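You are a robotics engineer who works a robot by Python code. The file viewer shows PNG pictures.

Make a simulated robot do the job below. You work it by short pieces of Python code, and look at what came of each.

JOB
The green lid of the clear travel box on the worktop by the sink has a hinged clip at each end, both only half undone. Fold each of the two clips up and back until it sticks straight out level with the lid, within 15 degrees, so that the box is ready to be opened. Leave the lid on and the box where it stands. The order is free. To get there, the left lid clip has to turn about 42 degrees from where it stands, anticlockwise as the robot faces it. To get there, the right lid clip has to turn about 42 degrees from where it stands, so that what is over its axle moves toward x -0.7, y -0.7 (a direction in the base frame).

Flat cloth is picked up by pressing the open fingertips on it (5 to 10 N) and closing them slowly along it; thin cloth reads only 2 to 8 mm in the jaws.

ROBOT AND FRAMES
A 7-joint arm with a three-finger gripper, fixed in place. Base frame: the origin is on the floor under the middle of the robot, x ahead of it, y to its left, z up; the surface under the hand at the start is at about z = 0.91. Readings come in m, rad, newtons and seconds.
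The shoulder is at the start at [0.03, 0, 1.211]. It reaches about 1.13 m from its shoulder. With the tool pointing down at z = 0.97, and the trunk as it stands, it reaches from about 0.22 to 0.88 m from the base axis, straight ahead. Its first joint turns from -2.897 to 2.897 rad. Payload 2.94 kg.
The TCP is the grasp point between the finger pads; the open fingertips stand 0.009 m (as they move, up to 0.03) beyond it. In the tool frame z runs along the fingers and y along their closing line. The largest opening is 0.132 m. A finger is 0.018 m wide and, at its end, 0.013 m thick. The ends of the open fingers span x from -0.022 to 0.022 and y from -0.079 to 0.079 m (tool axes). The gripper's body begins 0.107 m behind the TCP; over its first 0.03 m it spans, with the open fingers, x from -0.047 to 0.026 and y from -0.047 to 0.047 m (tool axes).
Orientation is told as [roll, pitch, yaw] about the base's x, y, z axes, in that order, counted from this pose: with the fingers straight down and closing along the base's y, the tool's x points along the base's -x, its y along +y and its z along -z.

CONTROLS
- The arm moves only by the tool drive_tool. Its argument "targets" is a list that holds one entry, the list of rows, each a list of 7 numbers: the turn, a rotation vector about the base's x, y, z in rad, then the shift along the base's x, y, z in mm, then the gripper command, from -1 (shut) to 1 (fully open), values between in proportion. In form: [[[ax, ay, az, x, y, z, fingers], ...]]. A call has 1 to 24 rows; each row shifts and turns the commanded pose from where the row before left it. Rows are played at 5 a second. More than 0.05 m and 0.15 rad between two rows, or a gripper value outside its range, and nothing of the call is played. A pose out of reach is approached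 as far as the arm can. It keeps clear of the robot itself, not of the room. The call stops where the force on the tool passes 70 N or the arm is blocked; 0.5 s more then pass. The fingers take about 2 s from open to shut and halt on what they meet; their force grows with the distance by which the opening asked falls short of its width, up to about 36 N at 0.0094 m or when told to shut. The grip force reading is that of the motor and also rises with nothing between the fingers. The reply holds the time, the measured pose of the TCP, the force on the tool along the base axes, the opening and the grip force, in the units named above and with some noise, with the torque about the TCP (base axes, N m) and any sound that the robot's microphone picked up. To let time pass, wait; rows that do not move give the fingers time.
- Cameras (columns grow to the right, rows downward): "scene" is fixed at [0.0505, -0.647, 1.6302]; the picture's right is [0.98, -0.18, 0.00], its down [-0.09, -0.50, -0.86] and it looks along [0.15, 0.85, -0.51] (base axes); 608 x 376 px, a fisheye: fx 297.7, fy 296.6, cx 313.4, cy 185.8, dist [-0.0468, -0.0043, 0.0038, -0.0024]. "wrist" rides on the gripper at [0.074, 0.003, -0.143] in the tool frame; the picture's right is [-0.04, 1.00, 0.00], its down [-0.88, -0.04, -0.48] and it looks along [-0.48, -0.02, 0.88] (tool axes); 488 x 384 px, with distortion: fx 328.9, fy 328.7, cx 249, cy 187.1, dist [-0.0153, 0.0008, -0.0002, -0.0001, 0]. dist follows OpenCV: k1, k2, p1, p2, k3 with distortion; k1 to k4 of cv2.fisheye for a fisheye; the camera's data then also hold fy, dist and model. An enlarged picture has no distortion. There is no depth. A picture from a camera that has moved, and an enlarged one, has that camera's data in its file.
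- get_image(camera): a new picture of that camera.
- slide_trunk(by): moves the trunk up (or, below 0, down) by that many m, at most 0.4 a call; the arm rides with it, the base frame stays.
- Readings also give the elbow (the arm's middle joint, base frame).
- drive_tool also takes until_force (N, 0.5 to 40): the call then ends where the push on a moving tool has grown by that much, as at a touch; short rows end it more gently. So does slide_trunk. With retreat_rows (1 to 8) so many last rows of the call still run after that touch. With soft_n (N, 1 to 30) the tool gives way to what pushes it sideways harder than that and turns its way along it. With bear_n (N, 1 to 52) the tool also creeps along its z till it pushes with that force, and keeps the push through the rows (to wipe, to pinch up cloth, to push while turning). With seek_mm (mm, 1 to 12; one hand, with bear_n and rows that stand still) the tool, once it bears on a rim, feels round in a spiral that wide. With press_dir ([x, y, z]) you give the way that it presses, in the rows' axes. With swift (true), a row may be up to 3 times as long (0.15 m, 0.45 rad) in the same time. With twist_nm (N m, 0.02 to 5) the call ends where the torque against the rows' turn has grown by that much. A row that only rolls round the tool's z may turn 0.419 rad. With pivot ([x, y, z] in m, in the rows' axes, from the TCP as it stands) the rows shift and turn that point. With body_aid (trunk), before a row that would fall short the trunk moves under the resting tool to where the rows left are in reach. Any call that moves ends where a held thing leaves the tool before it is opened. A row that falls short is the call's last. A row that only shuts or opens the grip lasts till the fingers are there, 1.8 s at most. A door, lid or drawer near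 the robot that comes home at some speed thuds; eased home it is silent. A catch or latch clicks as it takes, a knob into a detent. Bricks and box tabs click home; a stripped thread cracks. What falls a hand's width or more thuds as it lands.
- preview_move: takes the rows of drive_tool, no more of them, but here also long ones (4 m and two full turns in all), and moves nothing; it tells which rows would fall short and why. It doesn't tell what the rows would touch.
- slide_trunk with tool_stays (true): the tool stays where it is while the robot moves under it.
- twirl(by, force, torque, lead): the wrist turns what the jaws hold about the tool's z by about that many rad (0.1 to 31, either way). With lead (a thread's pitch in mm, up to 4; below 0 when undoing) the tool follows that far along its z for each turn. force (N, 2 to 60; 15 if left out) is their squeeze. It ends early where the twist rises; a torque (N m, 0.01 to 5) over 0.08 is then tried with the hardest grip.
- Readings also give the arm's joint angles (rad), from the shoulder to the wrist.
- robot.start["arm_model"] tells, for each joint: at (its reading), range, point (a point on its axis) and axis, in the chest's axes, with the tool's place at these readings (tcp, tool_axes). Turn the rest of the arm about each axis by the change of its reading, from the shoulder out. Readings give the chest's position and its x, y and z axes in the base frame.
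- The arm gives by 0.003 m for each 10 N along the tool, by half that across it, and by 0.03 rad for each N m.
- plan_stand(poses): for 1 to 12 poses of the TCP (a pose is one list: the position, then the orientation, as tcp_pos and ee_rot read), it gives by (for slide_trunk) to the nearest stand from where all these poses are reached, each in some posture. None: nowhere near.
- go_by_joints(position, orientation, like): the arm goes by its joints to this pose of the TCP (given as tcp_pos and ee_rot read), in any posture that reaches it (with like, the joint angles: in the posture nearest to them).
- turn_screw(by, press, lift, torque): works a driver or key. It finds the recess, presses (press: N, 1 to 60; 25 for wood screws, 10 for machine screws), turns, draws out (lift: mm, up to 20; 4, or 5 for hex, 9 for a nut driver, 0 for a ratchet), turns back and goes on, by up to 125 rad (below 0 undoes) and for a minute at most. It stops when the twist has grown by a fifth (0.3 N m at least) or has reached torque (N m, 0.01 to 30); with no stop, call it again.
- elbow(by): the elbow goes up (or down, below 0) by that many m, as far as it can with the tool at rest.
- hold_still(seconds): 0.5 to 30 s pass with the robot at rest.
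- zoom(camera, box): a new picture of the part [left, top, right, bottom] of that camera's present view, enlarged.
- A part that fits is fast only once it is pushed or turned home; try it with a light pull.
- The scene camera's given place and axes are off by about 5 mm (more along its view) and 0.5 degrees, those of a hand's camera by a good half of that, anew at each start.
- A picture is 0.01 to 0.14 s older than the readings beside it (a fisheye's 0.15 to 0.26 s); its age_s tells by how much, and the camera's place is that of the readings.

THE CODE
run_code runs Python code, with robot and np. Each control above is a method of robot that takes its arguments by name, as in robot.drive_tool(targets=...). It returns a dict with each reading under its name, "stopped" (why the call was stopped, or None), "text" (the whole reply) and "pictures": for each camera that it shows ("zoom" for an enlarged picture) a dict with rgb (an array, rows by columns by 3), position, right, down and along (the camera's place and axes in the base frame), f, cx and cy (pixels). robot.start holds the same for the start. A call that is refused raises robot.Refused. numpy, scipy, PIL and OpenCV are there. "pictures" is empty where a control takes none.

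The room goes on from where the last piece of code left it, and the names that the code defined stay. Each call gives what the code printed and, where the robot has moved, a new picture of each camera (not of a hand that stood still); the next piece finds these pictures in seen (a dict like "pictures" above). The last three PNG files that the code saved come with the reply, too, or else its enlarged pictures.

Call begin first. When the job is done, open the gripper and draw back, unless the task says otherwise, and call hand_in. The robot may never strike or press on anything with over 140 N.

Request:
begin()

```text
The code runs in /workdir/runs/start0.
t: 0.0
tcp_pos: [0.2586, -0.4048, 1.1651]
ee_rot: [0.001, 0.001, 0.001]
force: [-0.2, -1.0, 0.1]
wrist_torque: [-0.02, 0.02, 0.02]
width: 0.1321
grasp_force: 0.1
joint angles: [1.061, -0.042, 0.354, 1.859, 0.0, 0.969, -1.061]
elbow: [0.0816, -0.0855, 1.6328]
trunk travel left (down, up): [-0.275, 0.265]
chest position: [0.0034, -0.0024, 1.2102]
chest axes: [[1.0, 0.0, -0.0019], [0.0, 1.0, 0.0016], [0.0019, -0.0016, 1.0]]
at 0 s; pictures: scene, wrist
```

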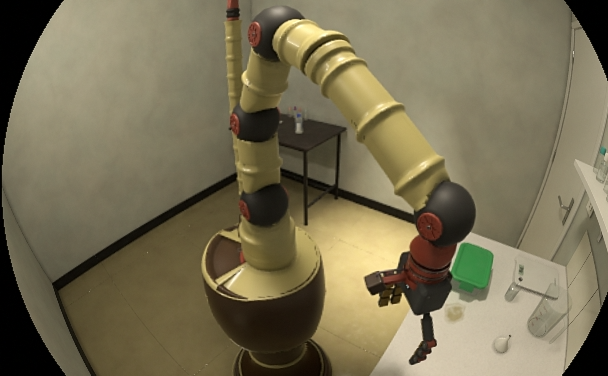

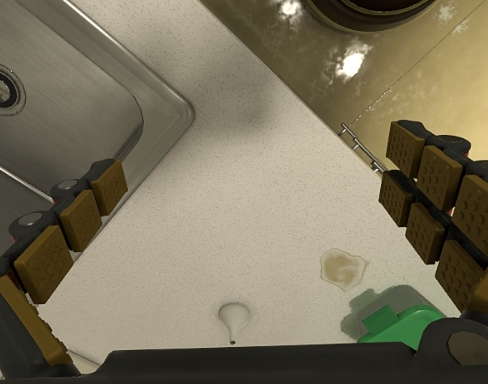

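```python
print({k:v for k,v in robot.start.items() if k not in('pictures',)})
for c,p in robot.start['pictures'].items():
    print(c,{k:v for k,v in p.items() if k!='rgb'})
r=robot.zoom(camera='scene',box=[430,220,530,310])
print(r['text'])
print({k:v for k,v in r['pictures']['zoom'].items() if k!='rgb'})
r=robot.zoom(camera='wrist',box=[320,250,488,384])
```

```text
{'stopped': None, 'text': 't: 0.0\ntcp_pos: [0.2586, -0.4048, 1.1651]\nee_rot: [0.001, 0.001, 0.001]\nforce: [-0.2, -1.0, 0.1]\nwrist_torque: [-0.02, 0.02, 0.02]\nwidth: 0.1321\ngrasp_force: 0.1\njoint angles: [1.061, -0.042, 0.354, 1.859, 0.0, 0.969, -1.061]\nelbow: [0.0816, -0.0855, 1.6328]\ntrunk travel left (down, up): [-0.275, 0.265]\nchest position: [0.0034, -0.0024, 1.2102]\nchest axes: [[1.0, 0.0, -0.0019], [0.0, 1.0, 0.0016], [0.0019, -0.0016, 1.0]]', 't': 0.0, 'tcp_pos': [0.2586, -0.4048, 1.1651], 'ee_rot': [0.001, 0.001, 0.001], 'force': [-0.2, -1.0, 0.1], 'wrist_torque': [-0.02, 0.02, 0.02], 'width': 0.1321, 'grasp_force': 0.1, 'joint angles': [1.061, -0.042, 0.354, 1.859, 0.0, 0.969, -1.061], 'elbow': [0.0816, -0.0855, 1.6328], 'trunk travel left (down, up)': [-0.275, 0.265], 'chest position': [0.0034, -0.0024, 1.2102], 'chest axes': [[1.0, 0.0, -0.0019], [0.0, 1.0, 0.0016], [0.0019, -0.0016, 1.0]], 'arm_model': {'at': [1.06046, -0.04276, 0.35483, 1.85965, 0.00052, 0.96866, -1.06081], 'range': [[-2.86234, 2.86234], [-1.46608, 2.05949], [-0.45379, 1.65806], [0.03491, 2.56563], [-2.86234, 2.86234], [-2.00713, 2.00713], [-3.00197, 3.00197]], 'point': [[0.028, 0.0017, -0.1769], [0.0277, 0.0019, 0.0011], [0.0226, 0.0106, 0.2245], [0.0751, -0.0835, 0.4248], [0.1398, -0.1991, 0.3847], [0.2532, -0.4014, 0.2265], [0.2534, -0.4016, 0.1565]], 'axis': [[0.0019, -0.0016, -1.0], [0.8726, 0.4884, 0.0009], [0.8726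, 0.4884, 0.0009], [0.8726, 0.4884, 0.0009], [0.4039, -0.7206, -0.5635], [0.8728, 0.4881, 0.0014], [0.0029, -0.0024, -1.0]], 'slides': [False, False, False, False, False, False, False], 'tcp': [0.254, -0.4021, -0.0415], 'tool_axes': [[-1.0, 0.0, -0.0029], [0.0, 1.0, -0.0024], [0.0029, -0.0024, -1.0]]}}
scene {'position': array([ 0.0505, -0.647 ,  1.6302]), 'right': array([ 0.9844, -0.1761,  0.    ]), 'down': array([-0.0896, -0.5011, -0.8607]), 'along': array([ 0.1516,  0.8473, -0.5091]), 'f': 297.7, 'cx': 313.4, 'cy': 185.8, 'fy': 296.6, 'dist': array([-0.0468, -0.0043,  0.0038, -0.0024]), 'model': 'fisheye', 'age_s': 0.241}
wrist {'position': array([ 0.1847, -0.4029,  1.3094]), 'right': array([4.190e-02, 9.992e-01, 4.000e-04]), 'down': array([ 0.8793, -0.037 ,  0.4748]), 'along': array([ 0.4743, -0.0195, -0.8802]), 'f': 328.9, 'cx': 249.0, 'cy': 187.1, 'fy': 328.7, 'dist': array([-0.0153,  0.0008, -0.0002, -0.0001,  0.    ]), 'model': 'radial', 'age_s': 0.02}
3.33 times; it has an f, cx and cy of its own
{'position': array([ 0.0505, -0.647 ,  1.6302]), 'right': array([ 0.9844, -0.1761,  0.    ]), 'down': array([-0.0896, -0.5011, -0.8607]), 'along': array([ 0.1516,  0.8473, -0.5091]), 'f': 992.5, 'cx': -415.7, 'cy': -51.8, 'age_s': 0.241}
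at 0 s; pictures: 002_zoom.png, 003_zoom.png
```

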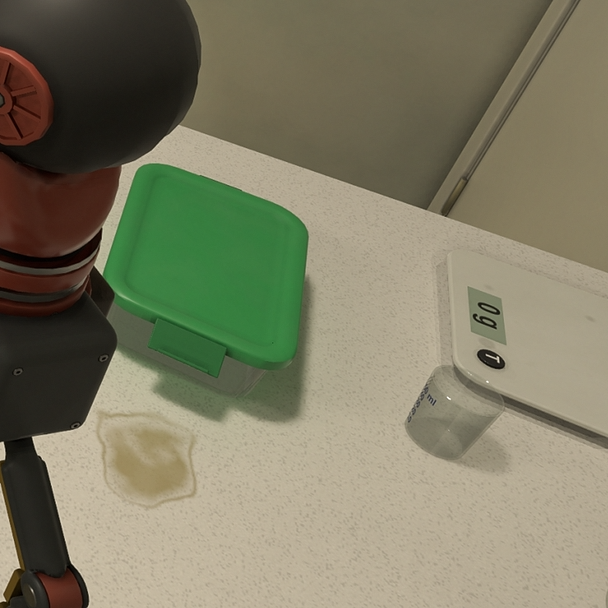

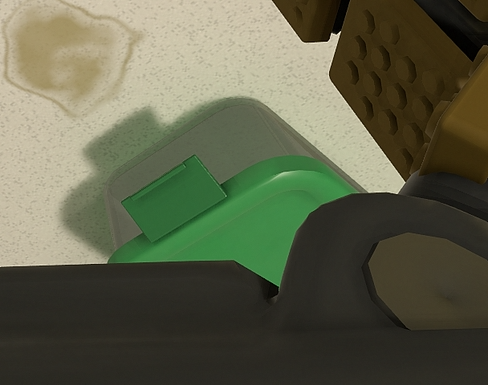

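```python
import cv2, pickle
from scipy.spatial.transform import Rotation as Rot
from PIL import Image, ImageDraw
np.set_printoptions(precision=4,suppress=True)
R0=np.diag([-1.,1.,-1.])
def Rtool(ee): return Rot.from_euler('xyz',ee).as_matrix()@R0
def ee_of(R): return Rot.from_matrix(R@R0.T).as_euler('xyz')
def ray(p,u,v):
    f=p['f'];fy=p.get('fy',f)
    K=np.array([[f,0,p['cx']],[0,fy,p['cy']],[0,0,1.]])
    if 'dist' in p and p['dist'] is not None:
        pt=np.array([[[u,v]]],float)
        if p.get('model')=='fisheye': x,y=cv2.fisheye.undistortPoints(pt,K,np.array(p['dist'],float))[0,0]
        else: x,y=cv2.undistortPoints(pt,K,np.array(p['dist'],float))[0,0]
    else: x=(u-p['cx'])/f;y=(v-p['cy'])/fy
    d=np.array(p['along'])+x*np.array(p['right'])+y*np.array(p['down'])
    return np.array(p['position']),d/np.linalg.norm(d)
def onz(p,u,v,z):
    o,d=ray(p,u,v);return o+d*(z-o[2])/d[2]
def proj(p,X):
    X=np.atleast_2d(X)-np.array(p['position'])
    c=np.stack([X@p['right'],X@p['down'],X@p['along']],1)
    f=p['f'];fy=p.get('fy',f)
    K=np.array([[f,0,p['cx']],[0,fy,p['cy']],[0,0,1.]])
    if 'dist' in p and p['dist'] is not None:
        if p.get('model')=='fisheye': return cv2.fisheye.projectPoints(c[None],np.zeros(3),np.zeros(3),K,np.array(p['dist'],float))[0].reshape(-1,2)
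        return cv2.projectPoints(c,np.zeros(3),np.zeros(3),K,np.array(p['dist'],float))[0].reshape(-1,2)
    return np.stack([c[:,0]/c[:,2]*f+p['cx'],c[:,1]/c[:,2]*fy+p['cy']],1)
def tri(obs):
    A=np.zeros((3,3));b=np.zeros(3);rs=[]
    for p,u,v in obs:
        o,d=ray(p,u,v);M=np.eye(3)-np.outer(d,d);A+=M;b+=M@o;rs.append((o,M))
    X=np.linalg.solve(A,b)
    return X,[round(float(np.linalg.norm(M@(X-o)))*1000,1) for o,M in rs]
S={'pos':np.array(robot.start['tcp_pos']),'R':Rtool(robot.start['ee_rot']),'g':1.0}
def upd(r):
    S['pos']=np.array(r['tcp_pos']);S['R']=Rtool(r['ee_rot']);S['last']=r
def brief(r):
    print('stopped',r['stopped'],'| t',r['t'],'pos',r['tcp_pos'],'rot',r['ee_rot'],'F',r['force'],'T',r['wrist_torque'],'w',r['width'],'g',r['grasp_force'])
    for l in r['text'].split('\n'):
        if not l.startswith(('t:','tcp_pos','ee_rot','force:','wrist_t','width','grasp_f','chest','trunk travel')): print('   ',l)
def rows_to(pos,R=None,g=None,step=0.03,rstep=0.1,frm=None):
    p0,Rr=(S['pos'],S['R']) if frm is None else frm
    if R is None:R=Rr
    if g is None:g=S['g']
    dp=np.array(pos)-p0;rv=Rot.from_matrix(R@Rr.T).as_rotvec()
    n=int(max(1,np.ceil(np.linalg.norm(dp)/step),np.ceil(np.linalg.norm(rv)/rstep)))
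    return [[*map(float,rv/n),*map(float,dp/n*1000),float(g)] for _ in range(n)]
def goto(pos,R=None,g=None,step=0.03,rstep=0.1,**kw):
    rows=rows_to(pos,R,g,step,rstep)
    if g is not None:S['g']=g
    while rows:
        r=robot.drive_tool(targets=[rows[:24]],**kw);rows=rows[24:];upd(r)
        if r['stopped']:break
    brief(r);return r
p=robot.start['pictures']['wrist']
print(onz(p,380,320,0.97))
ps=robot.start['pictures']['scene']
print(tri([(p,380,320),(ps,466,286)]))
r=goto([0.50,-0.22,1.18],Rtool([0,0,0]))
V1=r['pictures']
```

```text
[ 0.6039 -0.2223  0.97  ]
(array([ 0.6034, -0.2238,  0.9688]), [1.9, 1.9])
stopped None | t 3.7 pos [0.4972, -0.2199, 1.1818] rot [-0.002, -0.002, 0.002] F [-1.2, 0.0, 0.1] T [0.01, 0.03, -0.03] w 0.1321 g 0.1
    joint angles: [0.442, 0.056, 0.328, 1.723, -0.002, 1.03, -0.442]
    elbow: [0.1517, -0.0575, 1.6269]
    joints allow a turn about the tool's z of: [3.316, -2.443]
at 4 s; pictures: scene, wrist
```

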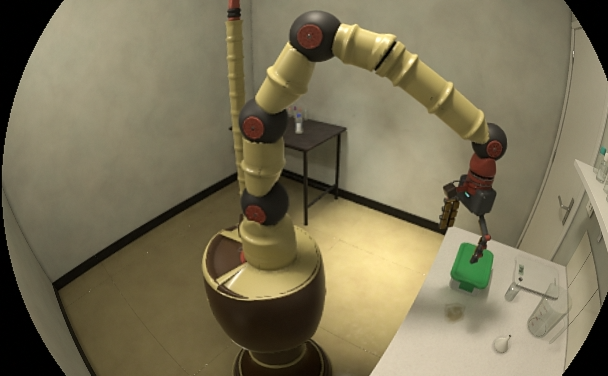

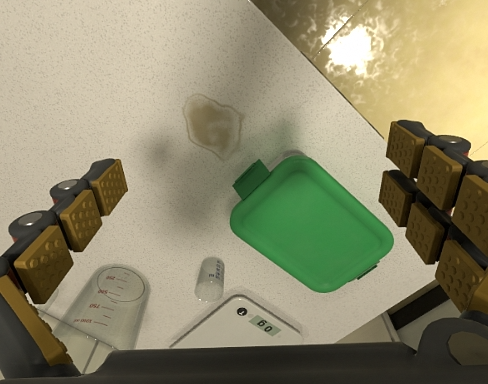

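```python
Z1=robot.zoom(camera='wrist',box=[220,140,410,300])['pictures']['zoom']
ZS1=robot.zoom(camera='scene',box=[440,235,505,300])['pictures']['zoom']
print(Z1['rgb'].shape,{k:v for k,v in Z1.items() if k!='rgb'})
```

```text
(385, 488, 3) {'position': array([ 0.425 , -0.2165,  1.3261]), 'right': array([ 0.0436,  0.999 , -0.0034]), 'down': array([ 0.878 , -0.0366,  0.4772]), 'along': array([ 0.4766, -0.0238, -0.8788]), 'f': 787.3, 'cx': 84.8, 'cy': 113.1, 'age_s': 0.04}
at 4 s; pictures: 006_zoom.png, 007_zoom.png
```

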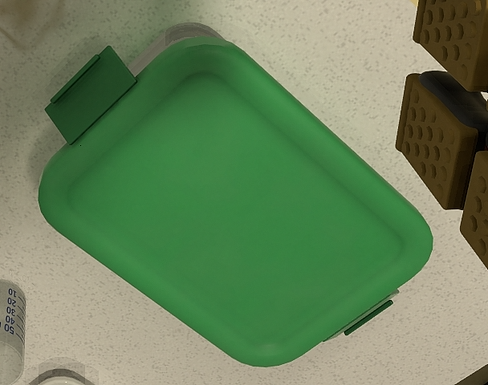

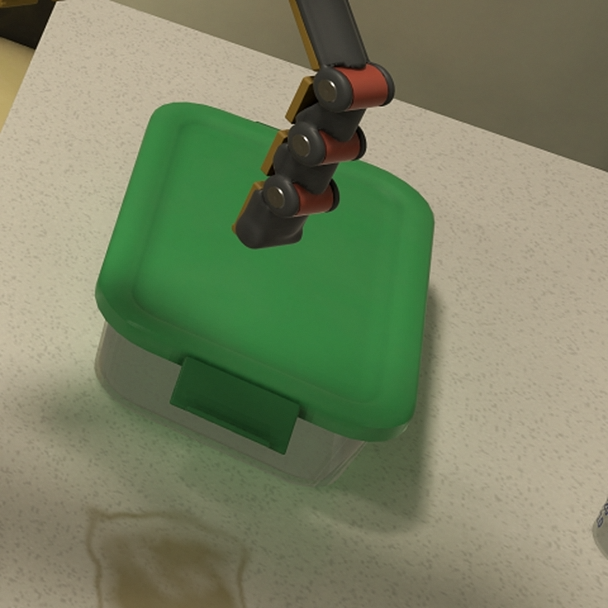

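```python
for a,b in [((137,81),(184,355)),((73,144),(299,402)),((108,45),(170,404)),((45,111),(287,453))]:
    print(tri([(Z1,*a),(ZS1,*b)]))
for uv in [(398,290),(323,342),(393,303),(345,334),(220,40),(40,190),(260,366),(432,240)]:
    print(uv,onz(Z1,*uv,0.98))
print(robot.plan_stand(poses=[[0.72,-0.09,1.16,0,0,0.785]]))
```

```text
(array([ 0.6019, -0.1983,  0.965 ]), [1.4, 1.4])
(array([ 0.637 , -0.2328,  0.9663]), [1.4, 1.4])
(array([ 0.5885, -0.2124,  0.9494]), [1.1, 1.1])
(array([ 0.6245, -0.2475,  0.9511]), [1.6, 1.6])
(398, 290) [ 0.7345 -0.0529  0.98  ]
(323, 342) [ 0.773  -0.0914  0.98  ]
(393, 303) [ 0.7441 -0.0543  0.98  ]
(345, 334) [ 0.7671 -0.0791  0.98  ]
(220, 40) [ 0.5758 -0.1599  0.98  ]
(40, 190) [ 0.6579 -0.2515  0.98  ]
(260, 366) [ 0.7911 -0.1275  0.98  ]
(432, 240) [ 0.6996 -0.0395  0.98  ]
{'stopped': None, 'text': 'by: 0.2', 'by': 0.2, 'pictures': {}}
at 4 s; pictures: scene, wrist
```

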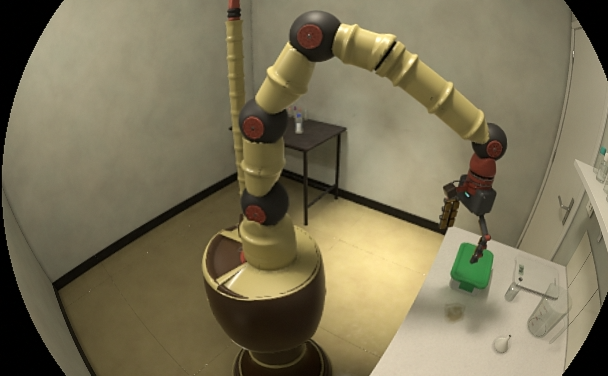

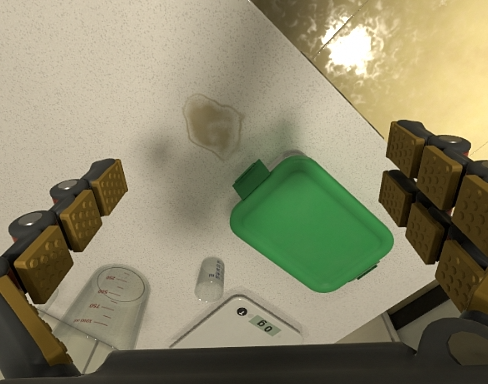

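```python
a=np.array([1,-1,0])/np.sqrt(2); b=np.array([1,1,0])/np.sqrt(2); up=np.array([0,0,1.])
def abz(X): X=np.array(X); return np.array([X@a,X@b,X[2]])
def W(A,B,Z): return A*a+B*b+Z*up
w=V1['wrist']
for n,uv in [('edge1',(250,0)),('edge2',(385,138)),('end1',(385,315)),('end2',(435,282)),('cup',(213,268)),('scale',(238,296)),('jug',(122,283))]:
    print(n,abz(onz(w,*uv,0.91)))
print('hingeN',abz([0.6195,-0.2155,0.966]))
for uv in [(398,290),(323,342),(190,37),(40,205),(255,366),(432,240),(330,130),(150,310)]:
    print(uv,abz(onz(Z1,*uv,0.968)))
def Rside(t):
    t=np.radians(t);z=a*np.cos(t)-up*np.sin(t);y=a*np.sin(t)+up*np.cos(t);return np.stack([np.cross(y,z),y,z],1)
def prev(list_):
    rows=[];frm=(S['pos'],S['R'])
    for P,R in list_:
        rows+=rows_to(P,R,step=1,rstep=1.5,frm=frm);frm=(np.array(P),R)
    r=robot.preview_move(targets=[rows]);print(r['text'])
prev([([0.76,-0.05,1.13],Rside(90)),(W(0.50,0.50,1.12),Rside(20)),(W(0.57,0.51,1.0),Rside(20)),(W(0.57,0.51,1.12),Rside(20)),(W(0.57,0.27,1.12),Rside(20)),(W(0.57,0.27,1.0),Rside(20))])
```

```text
Traceback (most recent call last):
  File "code5", line 4, in <module>
    w=V1['wrist']
      ~~^^^^^^^^^
KeyError: 'wrist'
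at 4 s; pictures: none, as the robot has not moved
```

```python
w=robot.get_image(camera='wrist')['pictures']['wrist'];V1=w
for n,uv in [('edge1',(250,0)),('edge2',(385,138)),('end1',(385,315)),('end2',(435,282)),('cup',(213,268)),('scale',(238,296)),('jug',(122,283))]:
    print(n,abz(onz(w,*uv,0.91)))
print('hingeN',abz([0.6195,-0.2155,0.966]))
for uv in [(398,290),(323,342),(190,37),(40,205),(255,366),(432,240),(330,130),(150,310)]:
    print(uv,abz(onz(Z1,*uv,0.968)))
def Rside(t):
    t=np.radians(t);z=a*np.cos(t)-up*np.sin(t);y=a*np.sin(t)+up*np.cos(t);return np.stack([np.cross(y,z),y,z],1)
def prev(list_):
    rows=[];frm=(S['pos'],S['R'])
    for P,R in list_:
        rows+=rows_to(P,R,step=1,rstep=1.5,frm=frm);frm=(np.array(P),R)
    r=robot.preview_move(targets=[rows]);print(r['text'])
prev([([0.76,-0.05,1.13],Rside(90)),(W(0.50,0.50,1.12),Rside(20)),(W(0.57,0.51,1.0),Rside(20)),(W(0.57,0.51,1.12),Rside(20)),(W(0.57,0.27,1.12),Rside(20)),(W(0.57,0.27,1.0),Rside(20))])
```

```text
edge1 [0.4471 0.141  0.91  ]
edge2 [0.4435 0.3821 0.91  ]
end1 [0.6492 0.663  0.91  ]
end2 [0.5418 0.6592 0.91  ]
cup [0.7748 0.3585 0.91  ]
scale [0.7951 0.4322 0.91  ]
jug [0.9077 0.2652 0.91  ]
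hingeN [0.5904 0.2857 0.966 ]
(398, 290) [0.5604 0.4936 0.968 ]
(323, 342) [0.6167 0.4935 0.968 ]
(190, 37) [0.5314 0.2872 0.968 ]
(40, 205) [0.6572 0.2987 0.968 ]
(255, 366) [0.6585 0.4781 0.968 ]
(432, 240) [0.525  0.4778 0.968 ]
(330, 130) [0.5184 0.3791 0.968 ]
(150, 310) [0.6703 0.3973 0.968 ]
would fall short: row 3, 4, 5, 6, 7 (row 3: joint 3, 7 at its end (1 is at the shoulder); short by 0.026 m and 0.436 rad; another posture of the arm reaches the last pose; with body_aid the robot looks for a place from which the rows are in reach)
at 4 s; pictures: scene, wrist
```

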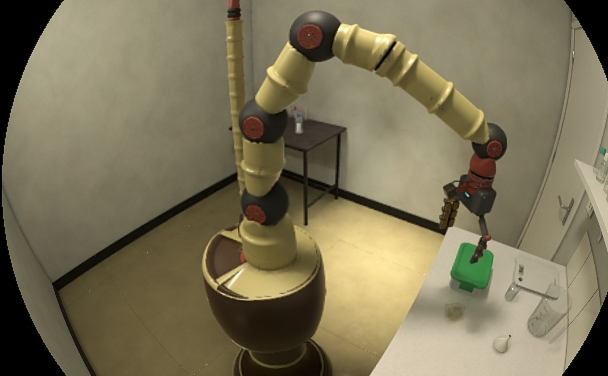

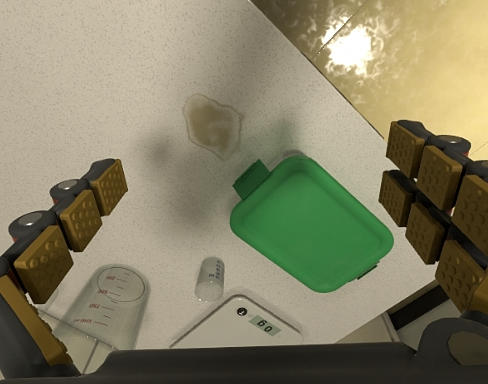

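```python
am=robot.start['arm_model']
from scipy.optimize import least_squares
AT=np.array(am['at']);RG=np.array(am['range']);PT=np.array(am['point']);AX=np.array(am['axis']);AX/=np.linalg.norm(AX,axis=1)[:,None]
TA=np.array(am['tool_axes']).T
def fk(q,chest=np.array([0.0034,-0.0024,1.2102])):
    R=np.eye(3);t=np.zeros(3);pts=[]
    for i in range(7):
        pts.append(R@PT[i]+t+chest)
        Ri=Rot.from_rotvec(AX[i]*(q[i]-AT[i])).as_matrix()
        t=t+R@(PT[i]-Ri@PT[i]);R=R@Ri
    return R@np.array(am['tcp'])+t+chest,R@TA,np.array(pts)
def ik(P,R,q0,dz=0):
    ch=np.array([0.0034,-0.0024,1.2102+dz])
    def f(q):
        p,Rr,_=fk(q,ch)
        return np.r_[(p-P)*10,Rot.from_matrix(Rr@R.T).as_rotvec(),0.003*(q-q0)]
    s=least_squares(f,np.clip(q0,RG[:,0]+1e-3,RG[:,1]-1e-3),bounds=(RG[:,0],RG[:,1]))
    return s.x,np.linalg.norm(s.fun[:6])
q0=np.array(S['last']['joint angles']);print(fk(q0)[0])
rng=np.random.default_rng(0)
for name,P in [('near',W(0.60,0.265,1.0)),('far',W(0.60,0.515,1.0))]:
  for t in (15,30):
    sols=[]
    for k in range(14):
        qq=q0.copy();qq[4:]=rng.uniform(RG[4:,0],RG[4:,1])
        q,e=ik(P,Rside(t),qq)
        if e<0.003 and not any(np.abs(q[4:]-s[4:]).max()<0.5 for s in sols): sols.append(q)
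    for q in sols: print(name,t,q)
```

```text
[ 0.4939 -0.22    1.1844]
near 15 [ 0.133  -0.0865  1.4651  1.3803 -2.3795  1.0137 -1.8414]
near 15 [ 0.1329  0.1314  1.1494  1.6032  0.7147 -1.1063  1.3968]
near 30 [ 0.1716  0.1038  0.9634  1.7167  0.7972 -0.7701  1.2768]
near 30 [ 0.1717  0.2335  0.7619  1.8491 -2.3863  0.8134 -1.8052]
far 15 [-0.2122  0.7013  0.5141  1.4709  1.1576 -1.0874  1.1404]
far 15 [-0.2121  0.8173  0.2828  1.6225 -2.001   1.1022 -1.9641]
far 30 [-0.1746  0.2526  1.2763  0.8275  1.5766 -0.7873  0.6137]
far 30 [-0.1746  0.5108  0.6896  1.3348 -1.7405  0.802  -2.278 ]
at 4 s; pictures: none, as the robot has not moved
```

```python
prev([(W(0.585,0.52,1.14),Rside(90))])
r=goto(W(0.585,0.52,1.14),Rside(90),rstep=0.12)
V2=robot.get_image(camera='wrist')['pictures']['wrist']
print(proj(V2,[W(0.565,0.495,0.966),W(0.615,0.495,0.966)]))
```

```text
every row is in reach
stopped None | t 8.4 pos [0.7813, -0.0459, 1.1427] rot [-0.003, 0.001, -2.362] F [-0.3, -0.1, 0.7] T [-0.01, 0.03, -0.02] w 0.1321 g 0.2
    joint angles: [0.063, 0.688, 0.166, 1.021, 0.002, 1.262, 2.299]
    elbow: [0.3686, -0.0231, 1.4989]
    joints allow a turn about the tool's z of: [0.698, -5.236]
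[[230.6711 123.0783]
 [280.6977 120.6902]]
at 8 s; pictures: scene, wrist
```

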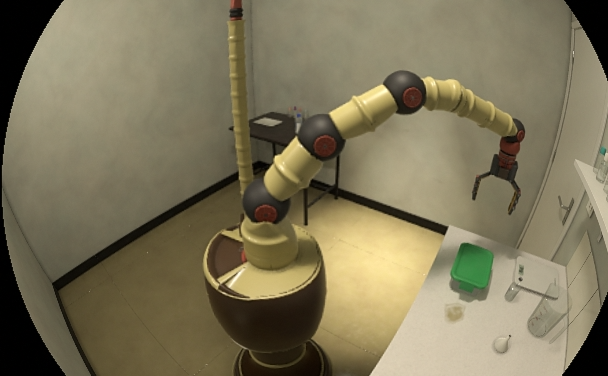

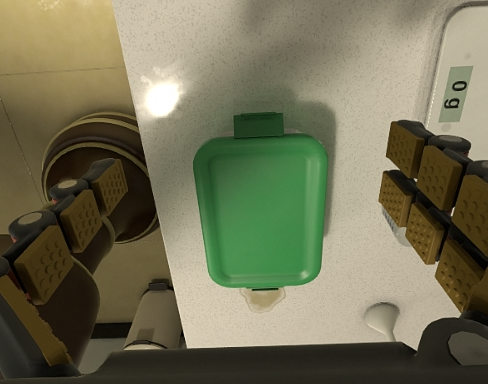

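```python
Z2=robot.zoom(camera='wrist',box=[220,95,300,158])['pictures']['zoom']
Z2b=robot.zoom(camera='wrist',box=[140,105,380,295])['pictures']['zoom']
ZS2=robot.zoom(camera='scene',box=[455,140,535,220])['pictures']['zoom']
```

```text
at 8 s; pictures: 017_zoom.png, 018_zoom.png, 019_zoom.png
```

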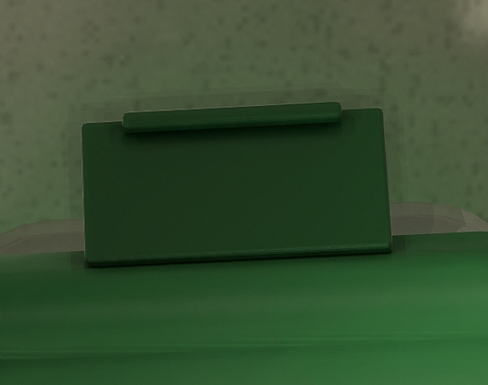

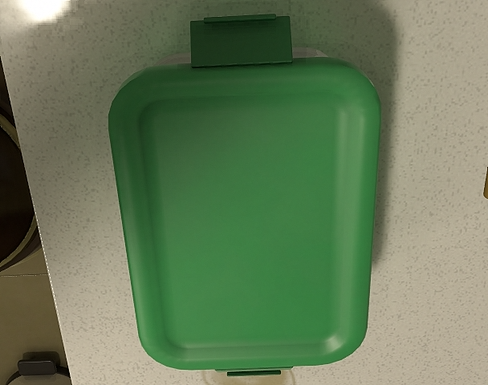

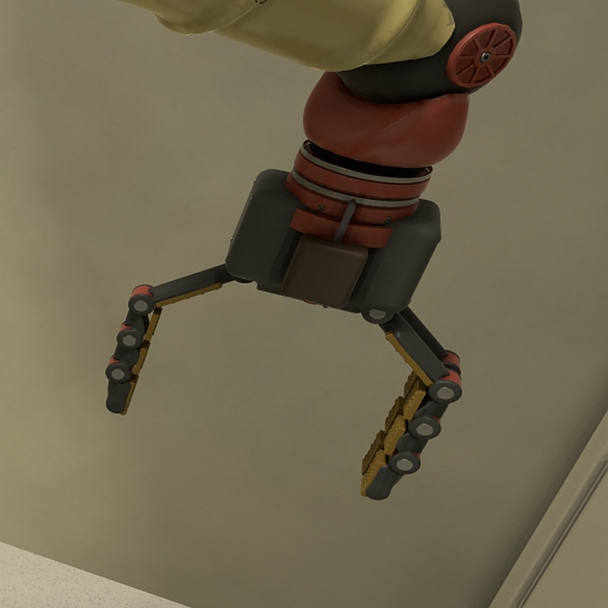

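```python
for p1,p2 in [((82,124),(398,290)),((384,109),(323,342)),((123,114),(393,303)),((341,103),(346,334))]:
    X,e=tri([(Z2,*p1),(Z1,*p2)]);print(abz(X),e)
for uv in [(86,266),(392,252)]: print(abz(onz(Z2,*uv,0.966)))
for p1,p2 in [((215,370),(108,45)),((292,368),(45,111))]:
    X,e=tri([(Z2b,*p1),(Z1,*p2)]);print('near',abz(X),e)
qn=np.array(S['last']['joint angles'])
P=W(0.50,0.53,1.13);R=Rside(25)
q,e=ik(P,R,np.array([-0.25,0.5,0.5,1.4,1.3,-0.9,1.0]));print(q,e)
for s in np.linspace(0,1,11):
    qq=qn+(q-qn)*s;p,Rr,pts=fk(qq);print(abz(p),abz(Rr[:,2]),abz(pts[5]))
```

```text
[0.5655 0.5016 0.9591] [2.5, 2.5]
[0.6189 0.5009 0.9605] [1.2, 1.2]
[0.5726 0.504  0.9629] [2.5, 2.5]
[0.6081 0.504  0.9622] [2.7, 2.7]
[0.5673 0.4786 0.966 ]
[0.6186 0.4785 0.966 ]
near [0.566 0.263 0.959] [1.5, 1.5]
near [0.6167 0.2641 0.9602] [2.4, 2.4]
[-0.3526  0.3453  0.4974  1.6261  1.5315 -0.9657  0.8121] 4.911262942494439e-06
[0.5814 0.5149 1.1491] [ 0.0046  0.0047 -1.    ] [0.5801 0.5137 1.4171]
[0.5598 0.5857 1.1364] [ 0.0337  0.2145 -0.9761] [0.5507 0.5283 1.398 ]
[0.5409 0.6468 1.1342] [ 0.0781  0.398  -0.9141] [0.52   0.5401 1.3792]
[0.5278 0.6941 1.1386] [ 0.148   0.541  -0.8279] [0.4881 0.5492 1.3605]
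[0.5217 0.7249 1.1456] [ 0.2469  0.633  -0.7337] [0.4555 0.5553 1.3422]
[0.5218 0.7373 1.1512] [ 0.3711  0.6671 -0.646 ] [0.4223 0.5585 1.3243]
[0.5255 0.7302 1.1528] [ 0.5101  0.6399 -0.5748] [0.3888 0.5587 1.3069]
[0.5292 0.7039 1.1497] [ 0.6489  0.5522 -0.5234] [0.3552 0.556  1.29  ]
[0.5286 0.6598 1.1429] [ 0.7709  0.4091 -0.4882] [0.3219 0.5502 1.2737]
[0.5198 0.6005 1.135 ] [ 0.8606  0.2202 -0.4593] [0.2891 0.5416 1.2581]
[0.5  0.53 1.13] [ 0.9063  0.     -0.4226] [0.2571 0.5301 1.2433]
at 8 s; pictures: none, as the robot has not moved
```

```python
sc=robot.get_image(camera='scene')['pictures']['scene']
for uv in [(375,181),(440,213),(350,171),(345,128),(338,198)]: print(uv,abz(onz(sc,*uv,0.0)))
for uv in [(448,227),(563,266),(385,350)]: print(uv,abz(onz(sc,*uv,0.91)))
Image.fromarray(sc['rgb']).resize((1216,752),Image.LANCZOS).save('sc.png')
```

```text
(375, 181) [-0.5742  2.3234  0.    ]
(440, 213) [0.2562 2.122  0.    ]
(350, 171) [-0.924   2.3709  0.    ]
(345, 128) [-1.729   3.6814  0.    ]
(338, 198) [-0.7397  1.7827  0.    ]
(448, 227) [0.447 0.62  0.91 ]
(563, 266) [1.0396 0.6318 0.91  ]
(385, 350) [ 0.4441 -0.0189  0.91  ]
at 8 s; pictures: sc.png
```

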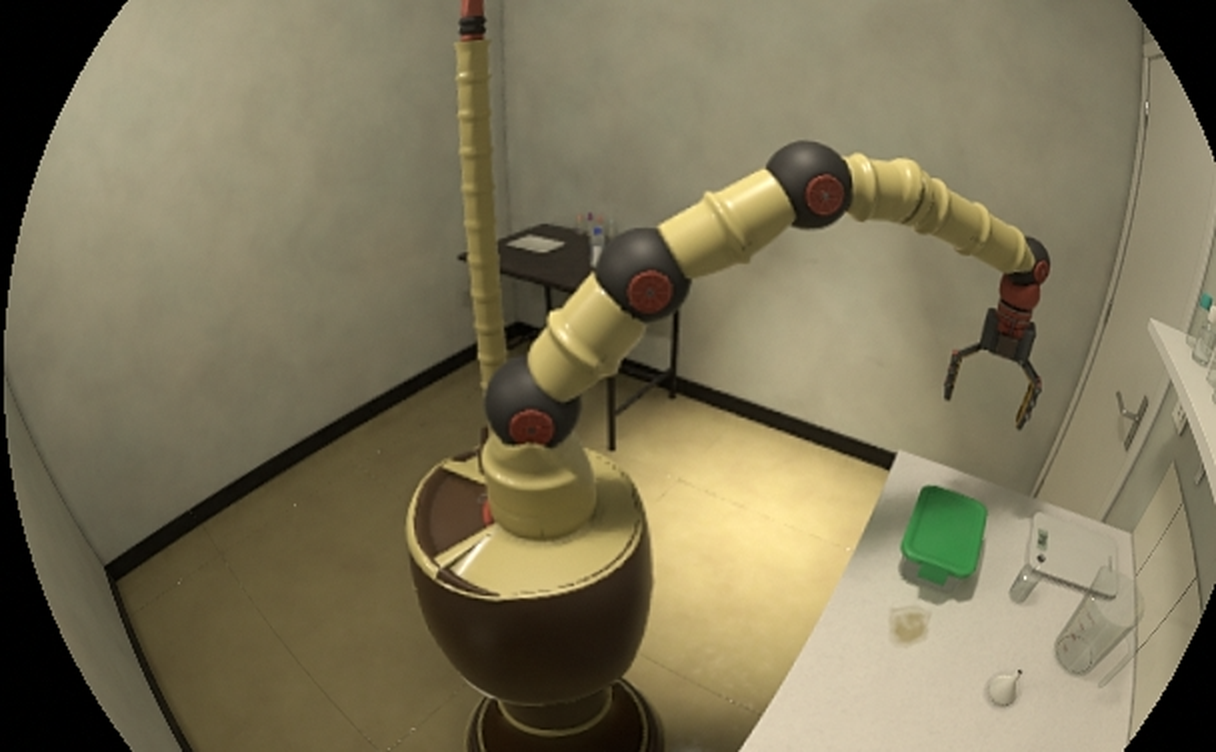

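```python
try:
    r=robot.go_by_joints(position=list(map(float,P)),orientation=list(map(float,ee_of(R))),like=list(map(float,q)));upd(r);brief(r)
except robot.Refused as e:
    print('refused',e)
print(S['R'],R)
```

```text
stopped None | t 12.8 pos [0.7278, 0.0225, 1.1295] rot [1.131, -0.002, -2.357] F [0.3, 0.4, -0.2] T [-0.01, -0.01, 0.0] w 0.1321 g 0.1
    joint angles: [-0.351, 0.356, 0.443, 1.677, 1.525, -0.967, 0.824]
    elbow: [0.2792, 0.0935, 1.5482]
[[ 0.7077  0.3021  0.6387]
 [ 0.7065 -0.3    -0.6409]
 [-0.002   0.9048 -0.4258]] [[ 0.7071  0.2988  0.6409]
 [ 0.7071 -0.2988 -0.6409]
 [ 0.      0.9063 -0.4226]]
at 13 s; pictures: scene, wrist
```

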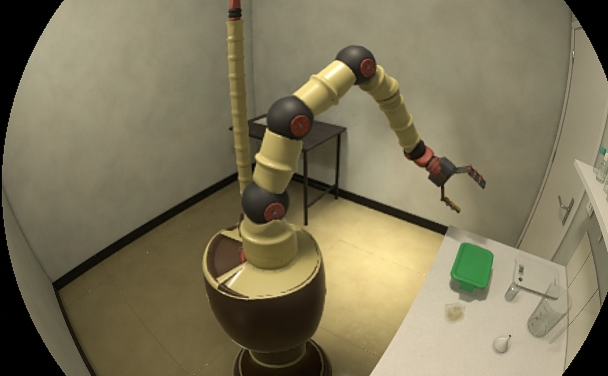

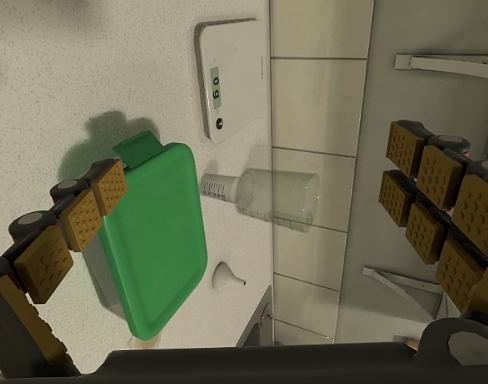

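```python
Z3=robot.zoom(camera='wrist',box=[95,115,195,195])['pictures']['zoom']
prev([(W(0.47,0.49,1.05),Rside(12))])
r=goto(W(0.47,0.49,1.05),Rside(12))
V4=robot.get_image(camera='wrist')['pictures']['wrist']
c=proj(V4,W(0.59,0.49,0.96))[0];print(c)
Z4=robot.zoom(camera='wrist',box=[int(c[0]-50),int(c[1]-40),int(c[0]+50),int(c[1]+40)])['pictures']['zoom']
```

```text
every row is in reach
stopped None | t 14.0 pos [0.6803, 0.0128, 1.0482] rot [1.365, -0.002, -2.356] F [0.1, -0.1, -0.8] T [0.01, 0.02, 0.02] w 0.1321 g 0.0
    joint angles: [-0.401, 0.443, 0.621, 1.709, 1.283, -1.243, 1.215]
    elbow: [0.318, 0.1209, 1.4779]
    joints allow a turn about the tool's z of: [1.92, -4.189]
[173.9021 111.5727]
at 14 s; pictures: scene, wrist, 023_zoom.png, 027_zoom.png
```

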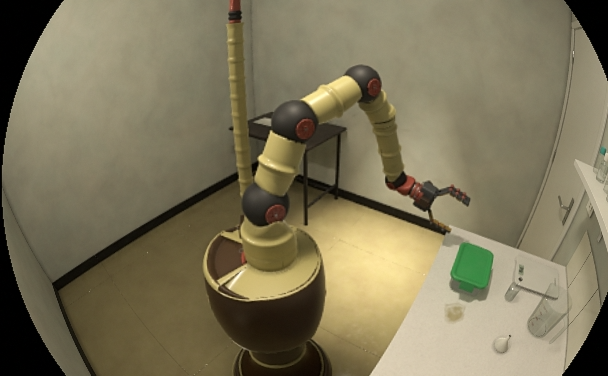

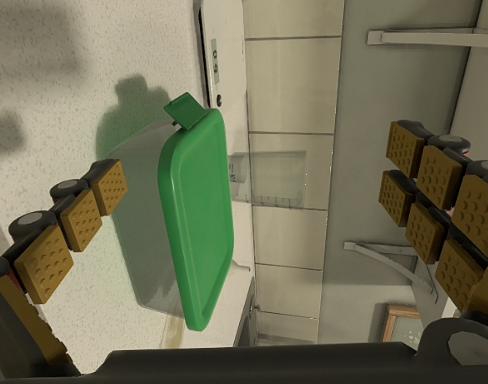

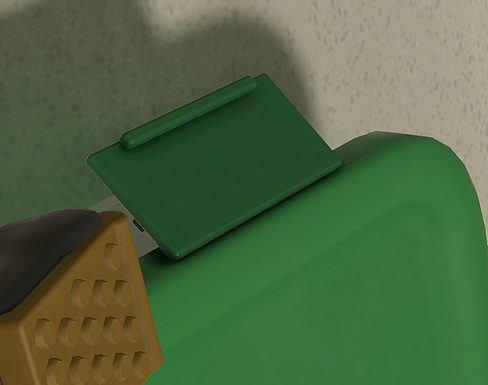

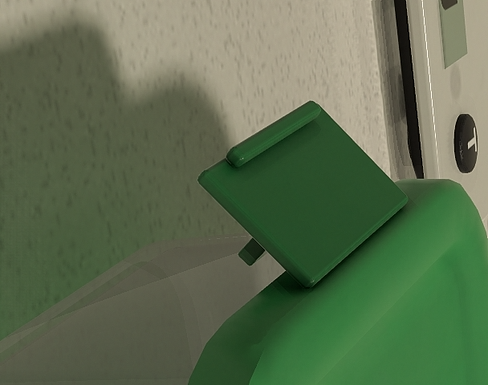

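```python
C={}
for n,p2,p3,p4 in [('hf',(87,263),(177,255),(313,284)),('hb',(390,249),(341,163),(407,200)),('tf',(83,125),(89,159),(203,175)),('tb',(383,110),(265,75),(313,102))]:
    X,e=tri([(Z2,*p2),(Z3,*p3),(Z4,*p4)]);C[n]=abz(X);print(n,abz(X),e, abz(tri([(Z3,*p3),(Z4,*p4)])[0]))
for h,t in (('hf','tf'),('hb','tb')):
    d=C[t]-C[h];print(np.linalg.norm(d),np.degrees(np.arctan2(d[2],d[1])))
# thumb tip in the picture
def T(x,y,z): return S['pos']+S['R']@np.array([x,y,z])
print(proj(V4,[T(0.009,-0.066,0.009),T(-0.009,-0.066,0.009),T(0.009,-0.079,0.009),T(0.022,0.066,0.009),T(-0.022,0.066,0.009)]))
ZT=robot.zoom(camera='wrist',box=[40,140,140,240])['pictures']['zoom']
print(proj(ZT,[T(0.009,-0.066,0.009),T(-0.009,-0.066,0.009),T(0.009,-0.079,0.009)]))
ZT2=robot.zoom(camera='wrist',box=[360,110,460,240])['pictures']['zoom']
print(proj(ZT2,[T(0.022,0.066,0.009),T(0.004,0.066,0.009),T(-0.004,0.066,0.009),T(-0.022,0.066,0.009)]))
```

```text
hf [0.568  0.4824 0.9791] [1.4, 0.6, 0.9] [0.5672 0.4821 0.9798]
hb [0.6168 0.4826 0.9796] [1.3, 0.7, 0.6] [0.6159 0.4822 0.9802]
tf [0.5679 0.5001 0.9626] [1.5, 1.0, 0.6] [0.5665 0.4999 0.9638]
tb [0.6172 0.5006 0.9629] [1.2, 1.1, 0.2] [0.616  0.5003 0.9637]
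0.02421745842574631 -42.9068080822033
0.02455428931947439 -42.881040829438476
[[114.6686 161.4643]
 [122.6677 192.2883]
 [ 89.5528 162.5204]
 [379.8003 125.631 ]
 [368.1771 203.7141]]
[[339.9821  82.9751]
 [370.8185 201.239 ]
 [243.0549  86.9493]]
[[153.8023  47.0244]
 [138.6168 148.2169]
 [132.3574 189.9277]
 [119.247  277.2922]]
at 14 s; pictures: 029_zoom.png, 030_zoom.png
```

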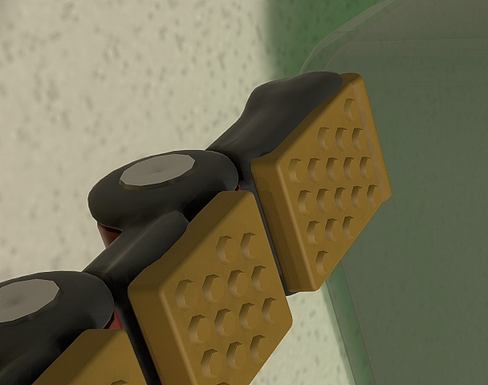

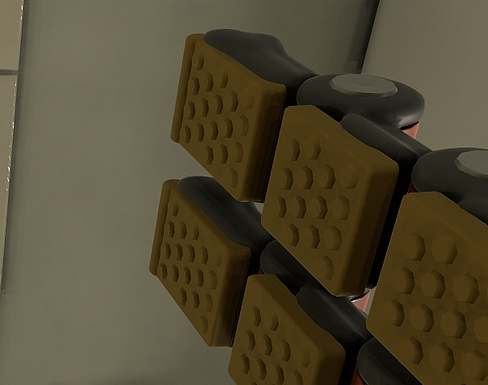

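```python
obs=[(ZT,(0.009,-0.066,0.009),(358,74)),(ZT,(-0.009,-0.066,0.009),(391,195)),(ZT2,(0.022,0.066,0.009),(188,34)),(ZT2,(0.004,0.066,0.009),(171,140)),(ZT2,(-0.004,0.066,0.009),(164,180)),(ZT2,(-0.022,0.066,0.009),(150,272))]
def f(x):
    return np.concatenate([proj(p,T(*(np.array(X)-x)))[0]-uv for p,X,uv in obs])
s=least_squares(f,np.zeros(3));print('cam offset in tool',s.x,s.fun)
# worktop height from the stain / funnel / scale
print('funnel tip',*[ (abz(X),e) for X,e in [tri([(robot.start['pictures']['wrist'],233,342),(Z3 if False else seen['wrist'],250,269)])]])
X,e=tri([(robot.start['pictures']['wrist'],343,270),(V1,213,125)]);print('stain',abz(X),e)
X,e=tri([(robot.start['pictures']['wrist'],343,270),(V1,213,125),(V2,263,297)]);print('stain',abz(X),e)
def thumb(A,B,Z,t=2):
    # TCP pose that puts the middle of the thumb pad's end edge at (A,B,Z)
    R=Rside(t);return W(A,B,Z)-R@np.array([0,-0.066,0.009]),R
def thumb_now(): return abz(T(0,-0.066,0.009))
prev([thumb(0.48,0.505,0.975),thumb(0.48,0.505,0.948),thumb(0.59,0.505,0.948),thumb(0.59,0.505,0.98)])
```

```text
cam offset in tool [-0.0026 -0.0042  0.0028] [ 1.0666 -1.8726 -1.3635 -1.4417  0.643   1.5903  0.2694 -0.245   0.121
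  2.614  -0.8275  0.2384]
funnel tip (array([0.7769, 0.1431, 0.9701]), [3.7, 3.7])
stain [0.5827 0.2016 0.9136] [1.0, 1.0]
stain [0.585  0.2002 0.9157] [3.9, 2.1, 5.9]
every row is in reach
at 14 s; pictures: scene, wrist
```

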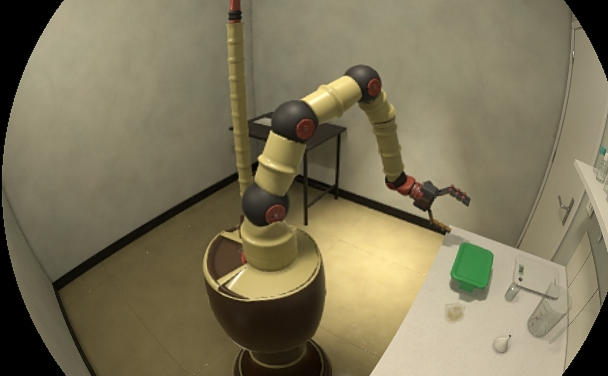

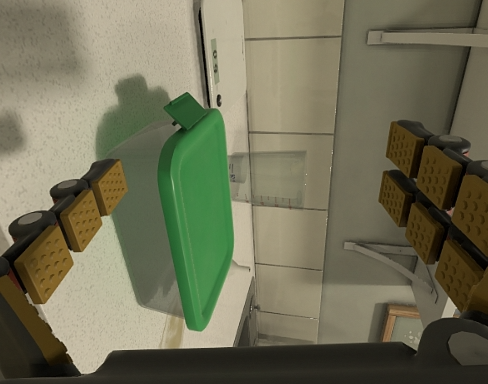

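```python
CO=s.x.copy()
def fixcam(p,Rt=None):
    p=dict(p)
    if Rt is None: Rt=S['R']
    p['position']=np.array(p['position'])+Rt@CO
    return p
def wz(center,hw=50,hh=40):
    V=fixcam(robot.get_image(camera='wrist')['pictures']['wrist'])
    c=proj(V,center)[0]
    l=int(np.clip(c[0]-hw,0,488-2*hw));t=int(np.clip(c[1]-hh,0,384-2*hh))
    return fixcam(robot.zoom(camera='wrist',box=[l,t,l+2*hw,t+2*hh])['pictures']['zoom'])
Z2c=fixcam(Z2,Rside(90));Z3c=fixcam(Z3,Rside(25));Z4c=fixcam(Z4,Rside(12))
r=goto(*thumb(0.48,0.502,0.975));
r=goto(*thumb(0.50,0.502,0.949),step=0.01,until_force=5);print(thumb_now())
Z5=wz(W(0.58,0.49,0.96),60,48)
```

```text
stopped None | t 15.4 pos [0.6907, 0.021, 1.0428] rot [1.535, 0.002, -2.35] F [0.0, -0.5, -0.1] T [-0.02, -0.02, -0.01] w 0.1321 g 0.1
    joint angles: [-0.419, 0.567, 0.642, 1.625, 1.223, -1.429, 1.29]
    elbow: [0.3413, 0.1382, 1.4381]
    joints allow a turn about the tool's z of: [1.745, -4.363]
stopped None | t 17.6 pos [0.7034, 0.0056, 1.0143] rot [1.535, -0.001, -2.358] F [0.6, 0.5, -0.1] T [-0.01, 0.03, 0.01] w 0.1321 g 0.1
    joint angles: [-0.382, 0.634, 0.649, 1.569, 1.196, -1.429, 1.309]
    elbow: [0.3634, 0.1348, 1.4109]
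    joints allow a turn about the tool's z of: [1.745, -4.363]
[0.5001 0.5013 0.948 ]
at 18 s; pictures: scene, wrist, 036_zoom.png
```

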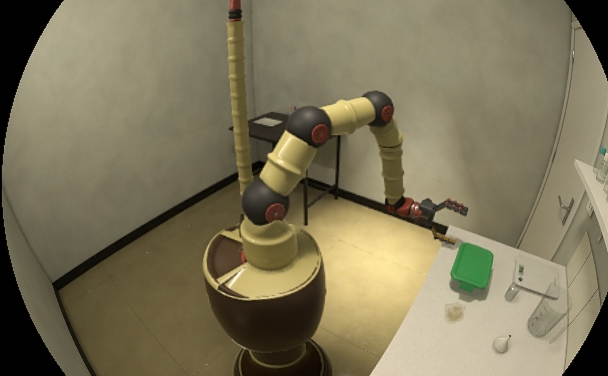

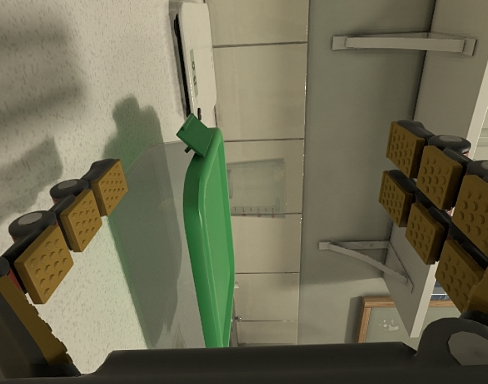

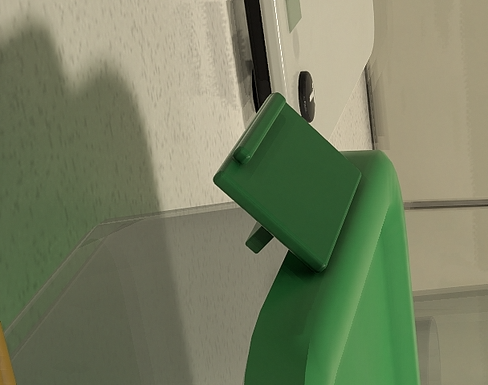

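```python
for n,p2,p3,p4,p5 in [('hf',(87,263),(177,255),(313,284),(324,268)),('hb',(390,249),(341,163),(407,200),(361,174)),('tf',(83,125),(89,159),(203,175),(219,177))]:
    X,e=tri([(Z2c,*p2),(Z3c,*p3),(Z4c,*p4),(Z5,*p5)]);C[n]=abz(X);print(n,abz(X),e)
def ona(p,u,v,A):
    o,d=ray(p,u,v);return abz(o+d*(A-o@a)/(d@a))
for n,uv in [('tip low',(213,181)),('hook',(246,244)),('hook',(256,253)),('hinge low',(318,273))]:
    print(n,ona(Z5,*uv,C['tf'][0]+(0.005 if n=='hook' else 0)))
r=goto(*thumb(0.555,0.502,0.949),step=0.01,until_force=3);print(thumb_now())
Z6=wz(W(0.57,0.49,0.955),60,48)
```

```text
hf [0.5649 0.4812 0.9767] [0.7, 1.0, 0.6, 1.1]
hb [0.6135 0.4812 0.9768] [0.6, 1.0, 0.4, 1.1]
tf [0.5647 0.4987 0.9607] [0.7, 1.1, 0.4, 0.9]
tip low [0.5647 0.4983 0.9586]
hook [0.5697 0.4847 0.9613]
hook [0.5697 0.4829 0.9629]
hinge low [0.5647 0.4809 0.9746]
stopped None | t 20.2 pos [0.7414, -0.0328, 1.0159] rot [1.535, 0.0, -2.362] F [0.4, 0.0, 0.1] T [-0.02, 0.01, 0.04] w 0.1321 g 0.0
    joint angles: [-0.293, 0.667, 0.627, 1.511, 1.117, -1.384, 1.274]
    elbow: [0.376, 0.1071, 1.4055]
    joints allow a turn about the tool's z of: [1.745, -4.363]
[0.5541 0.501  0.9496]
at 20 s; pictures: scene, wrist, 040_zoom.png
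```

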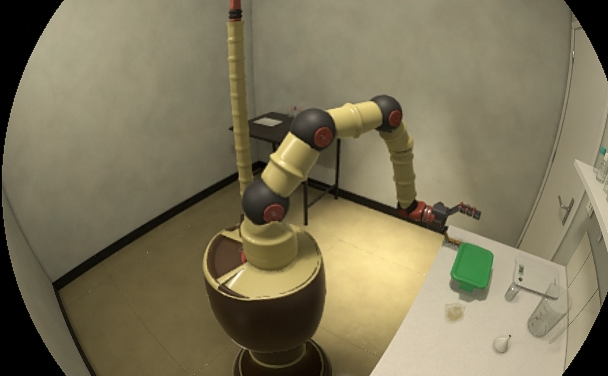

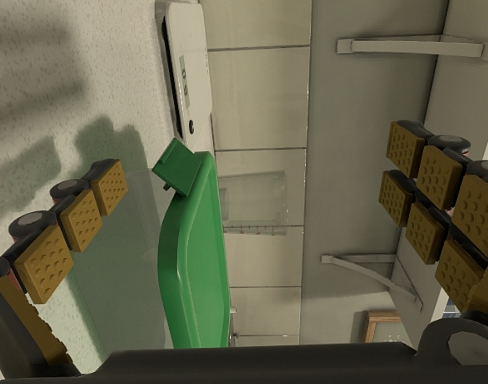

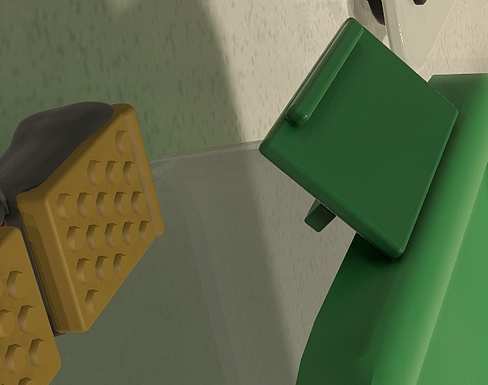

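```python
r=goto(*thumb(0.592,0.502,0.949),step=0.008,until_force=3);print(thumb_now())
r=goto(*thumb(0.592,0.502,0.955),step=0.003,until_force=3);print(thumb_now())
r=robot.hold_still(seconds=1);upd(r);brief(r)
Z7=wz(W(0.57,0.49,0.96),60,48)
ZSref=robot.zoom(camera='scene',box=[440,235,505,300])['pictures']['zoom']
```

```text
stopped None | t 22.1 pos [0.7692, -0.0575, 1.0162] rot [1.535, 0.0, -2.353] F [0.2, 0.7, 0.0] T [0.02, -0.01, 0.02] w 0.1321 g 0.1
    joint angles: [-0.234, 0.695, 0.609, 1.466, 1.058, -1.349, 1.253]
    elbow: [0.3878, 0.0873, 1.3984]
    joints allow a turn about the tool's z of: [1.745, -4.189]
[0.5912 0.5033 0.9499]
stopped None | t 22.9 pos [0.7688, -0.0601, 1.0209] rot [1.535, 0.0, -2.353] F [0.9, 0.4, -0.1] T [0.0, -0.01, 0.01] w 0.1321 g 0.0
    joint angles: [-0.229, 0.681, 0.609, 1.477, 1.052, -1.346, 1.251]
    elbow: [0.3889, 0.0826, 1.4028]
    joints allow a turn about the tool's z of: [1.745, -4.189]
[0.5928 0.5011 0.9546]
stopped None | t 23.9 pos [0.7688, -0.06, 1.0204] rot [1.536, 0.0, -2.353] F [0.9, -0.4, 0.8] T [-0.01, 0.04, -0.01] w 0.1321 g 0.1
    mean force: [-0.16, 0.02, 0.16]
    joint angles: [-0.23, 0.682, 0.609, 1.475, 1.052, -1.346, 1.251]
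    elbow: [0.3878, 0.0856, 1.4027]
at 24 s; pictures: scene, wrist, 046_zoom.png, 047_zoom.png
```

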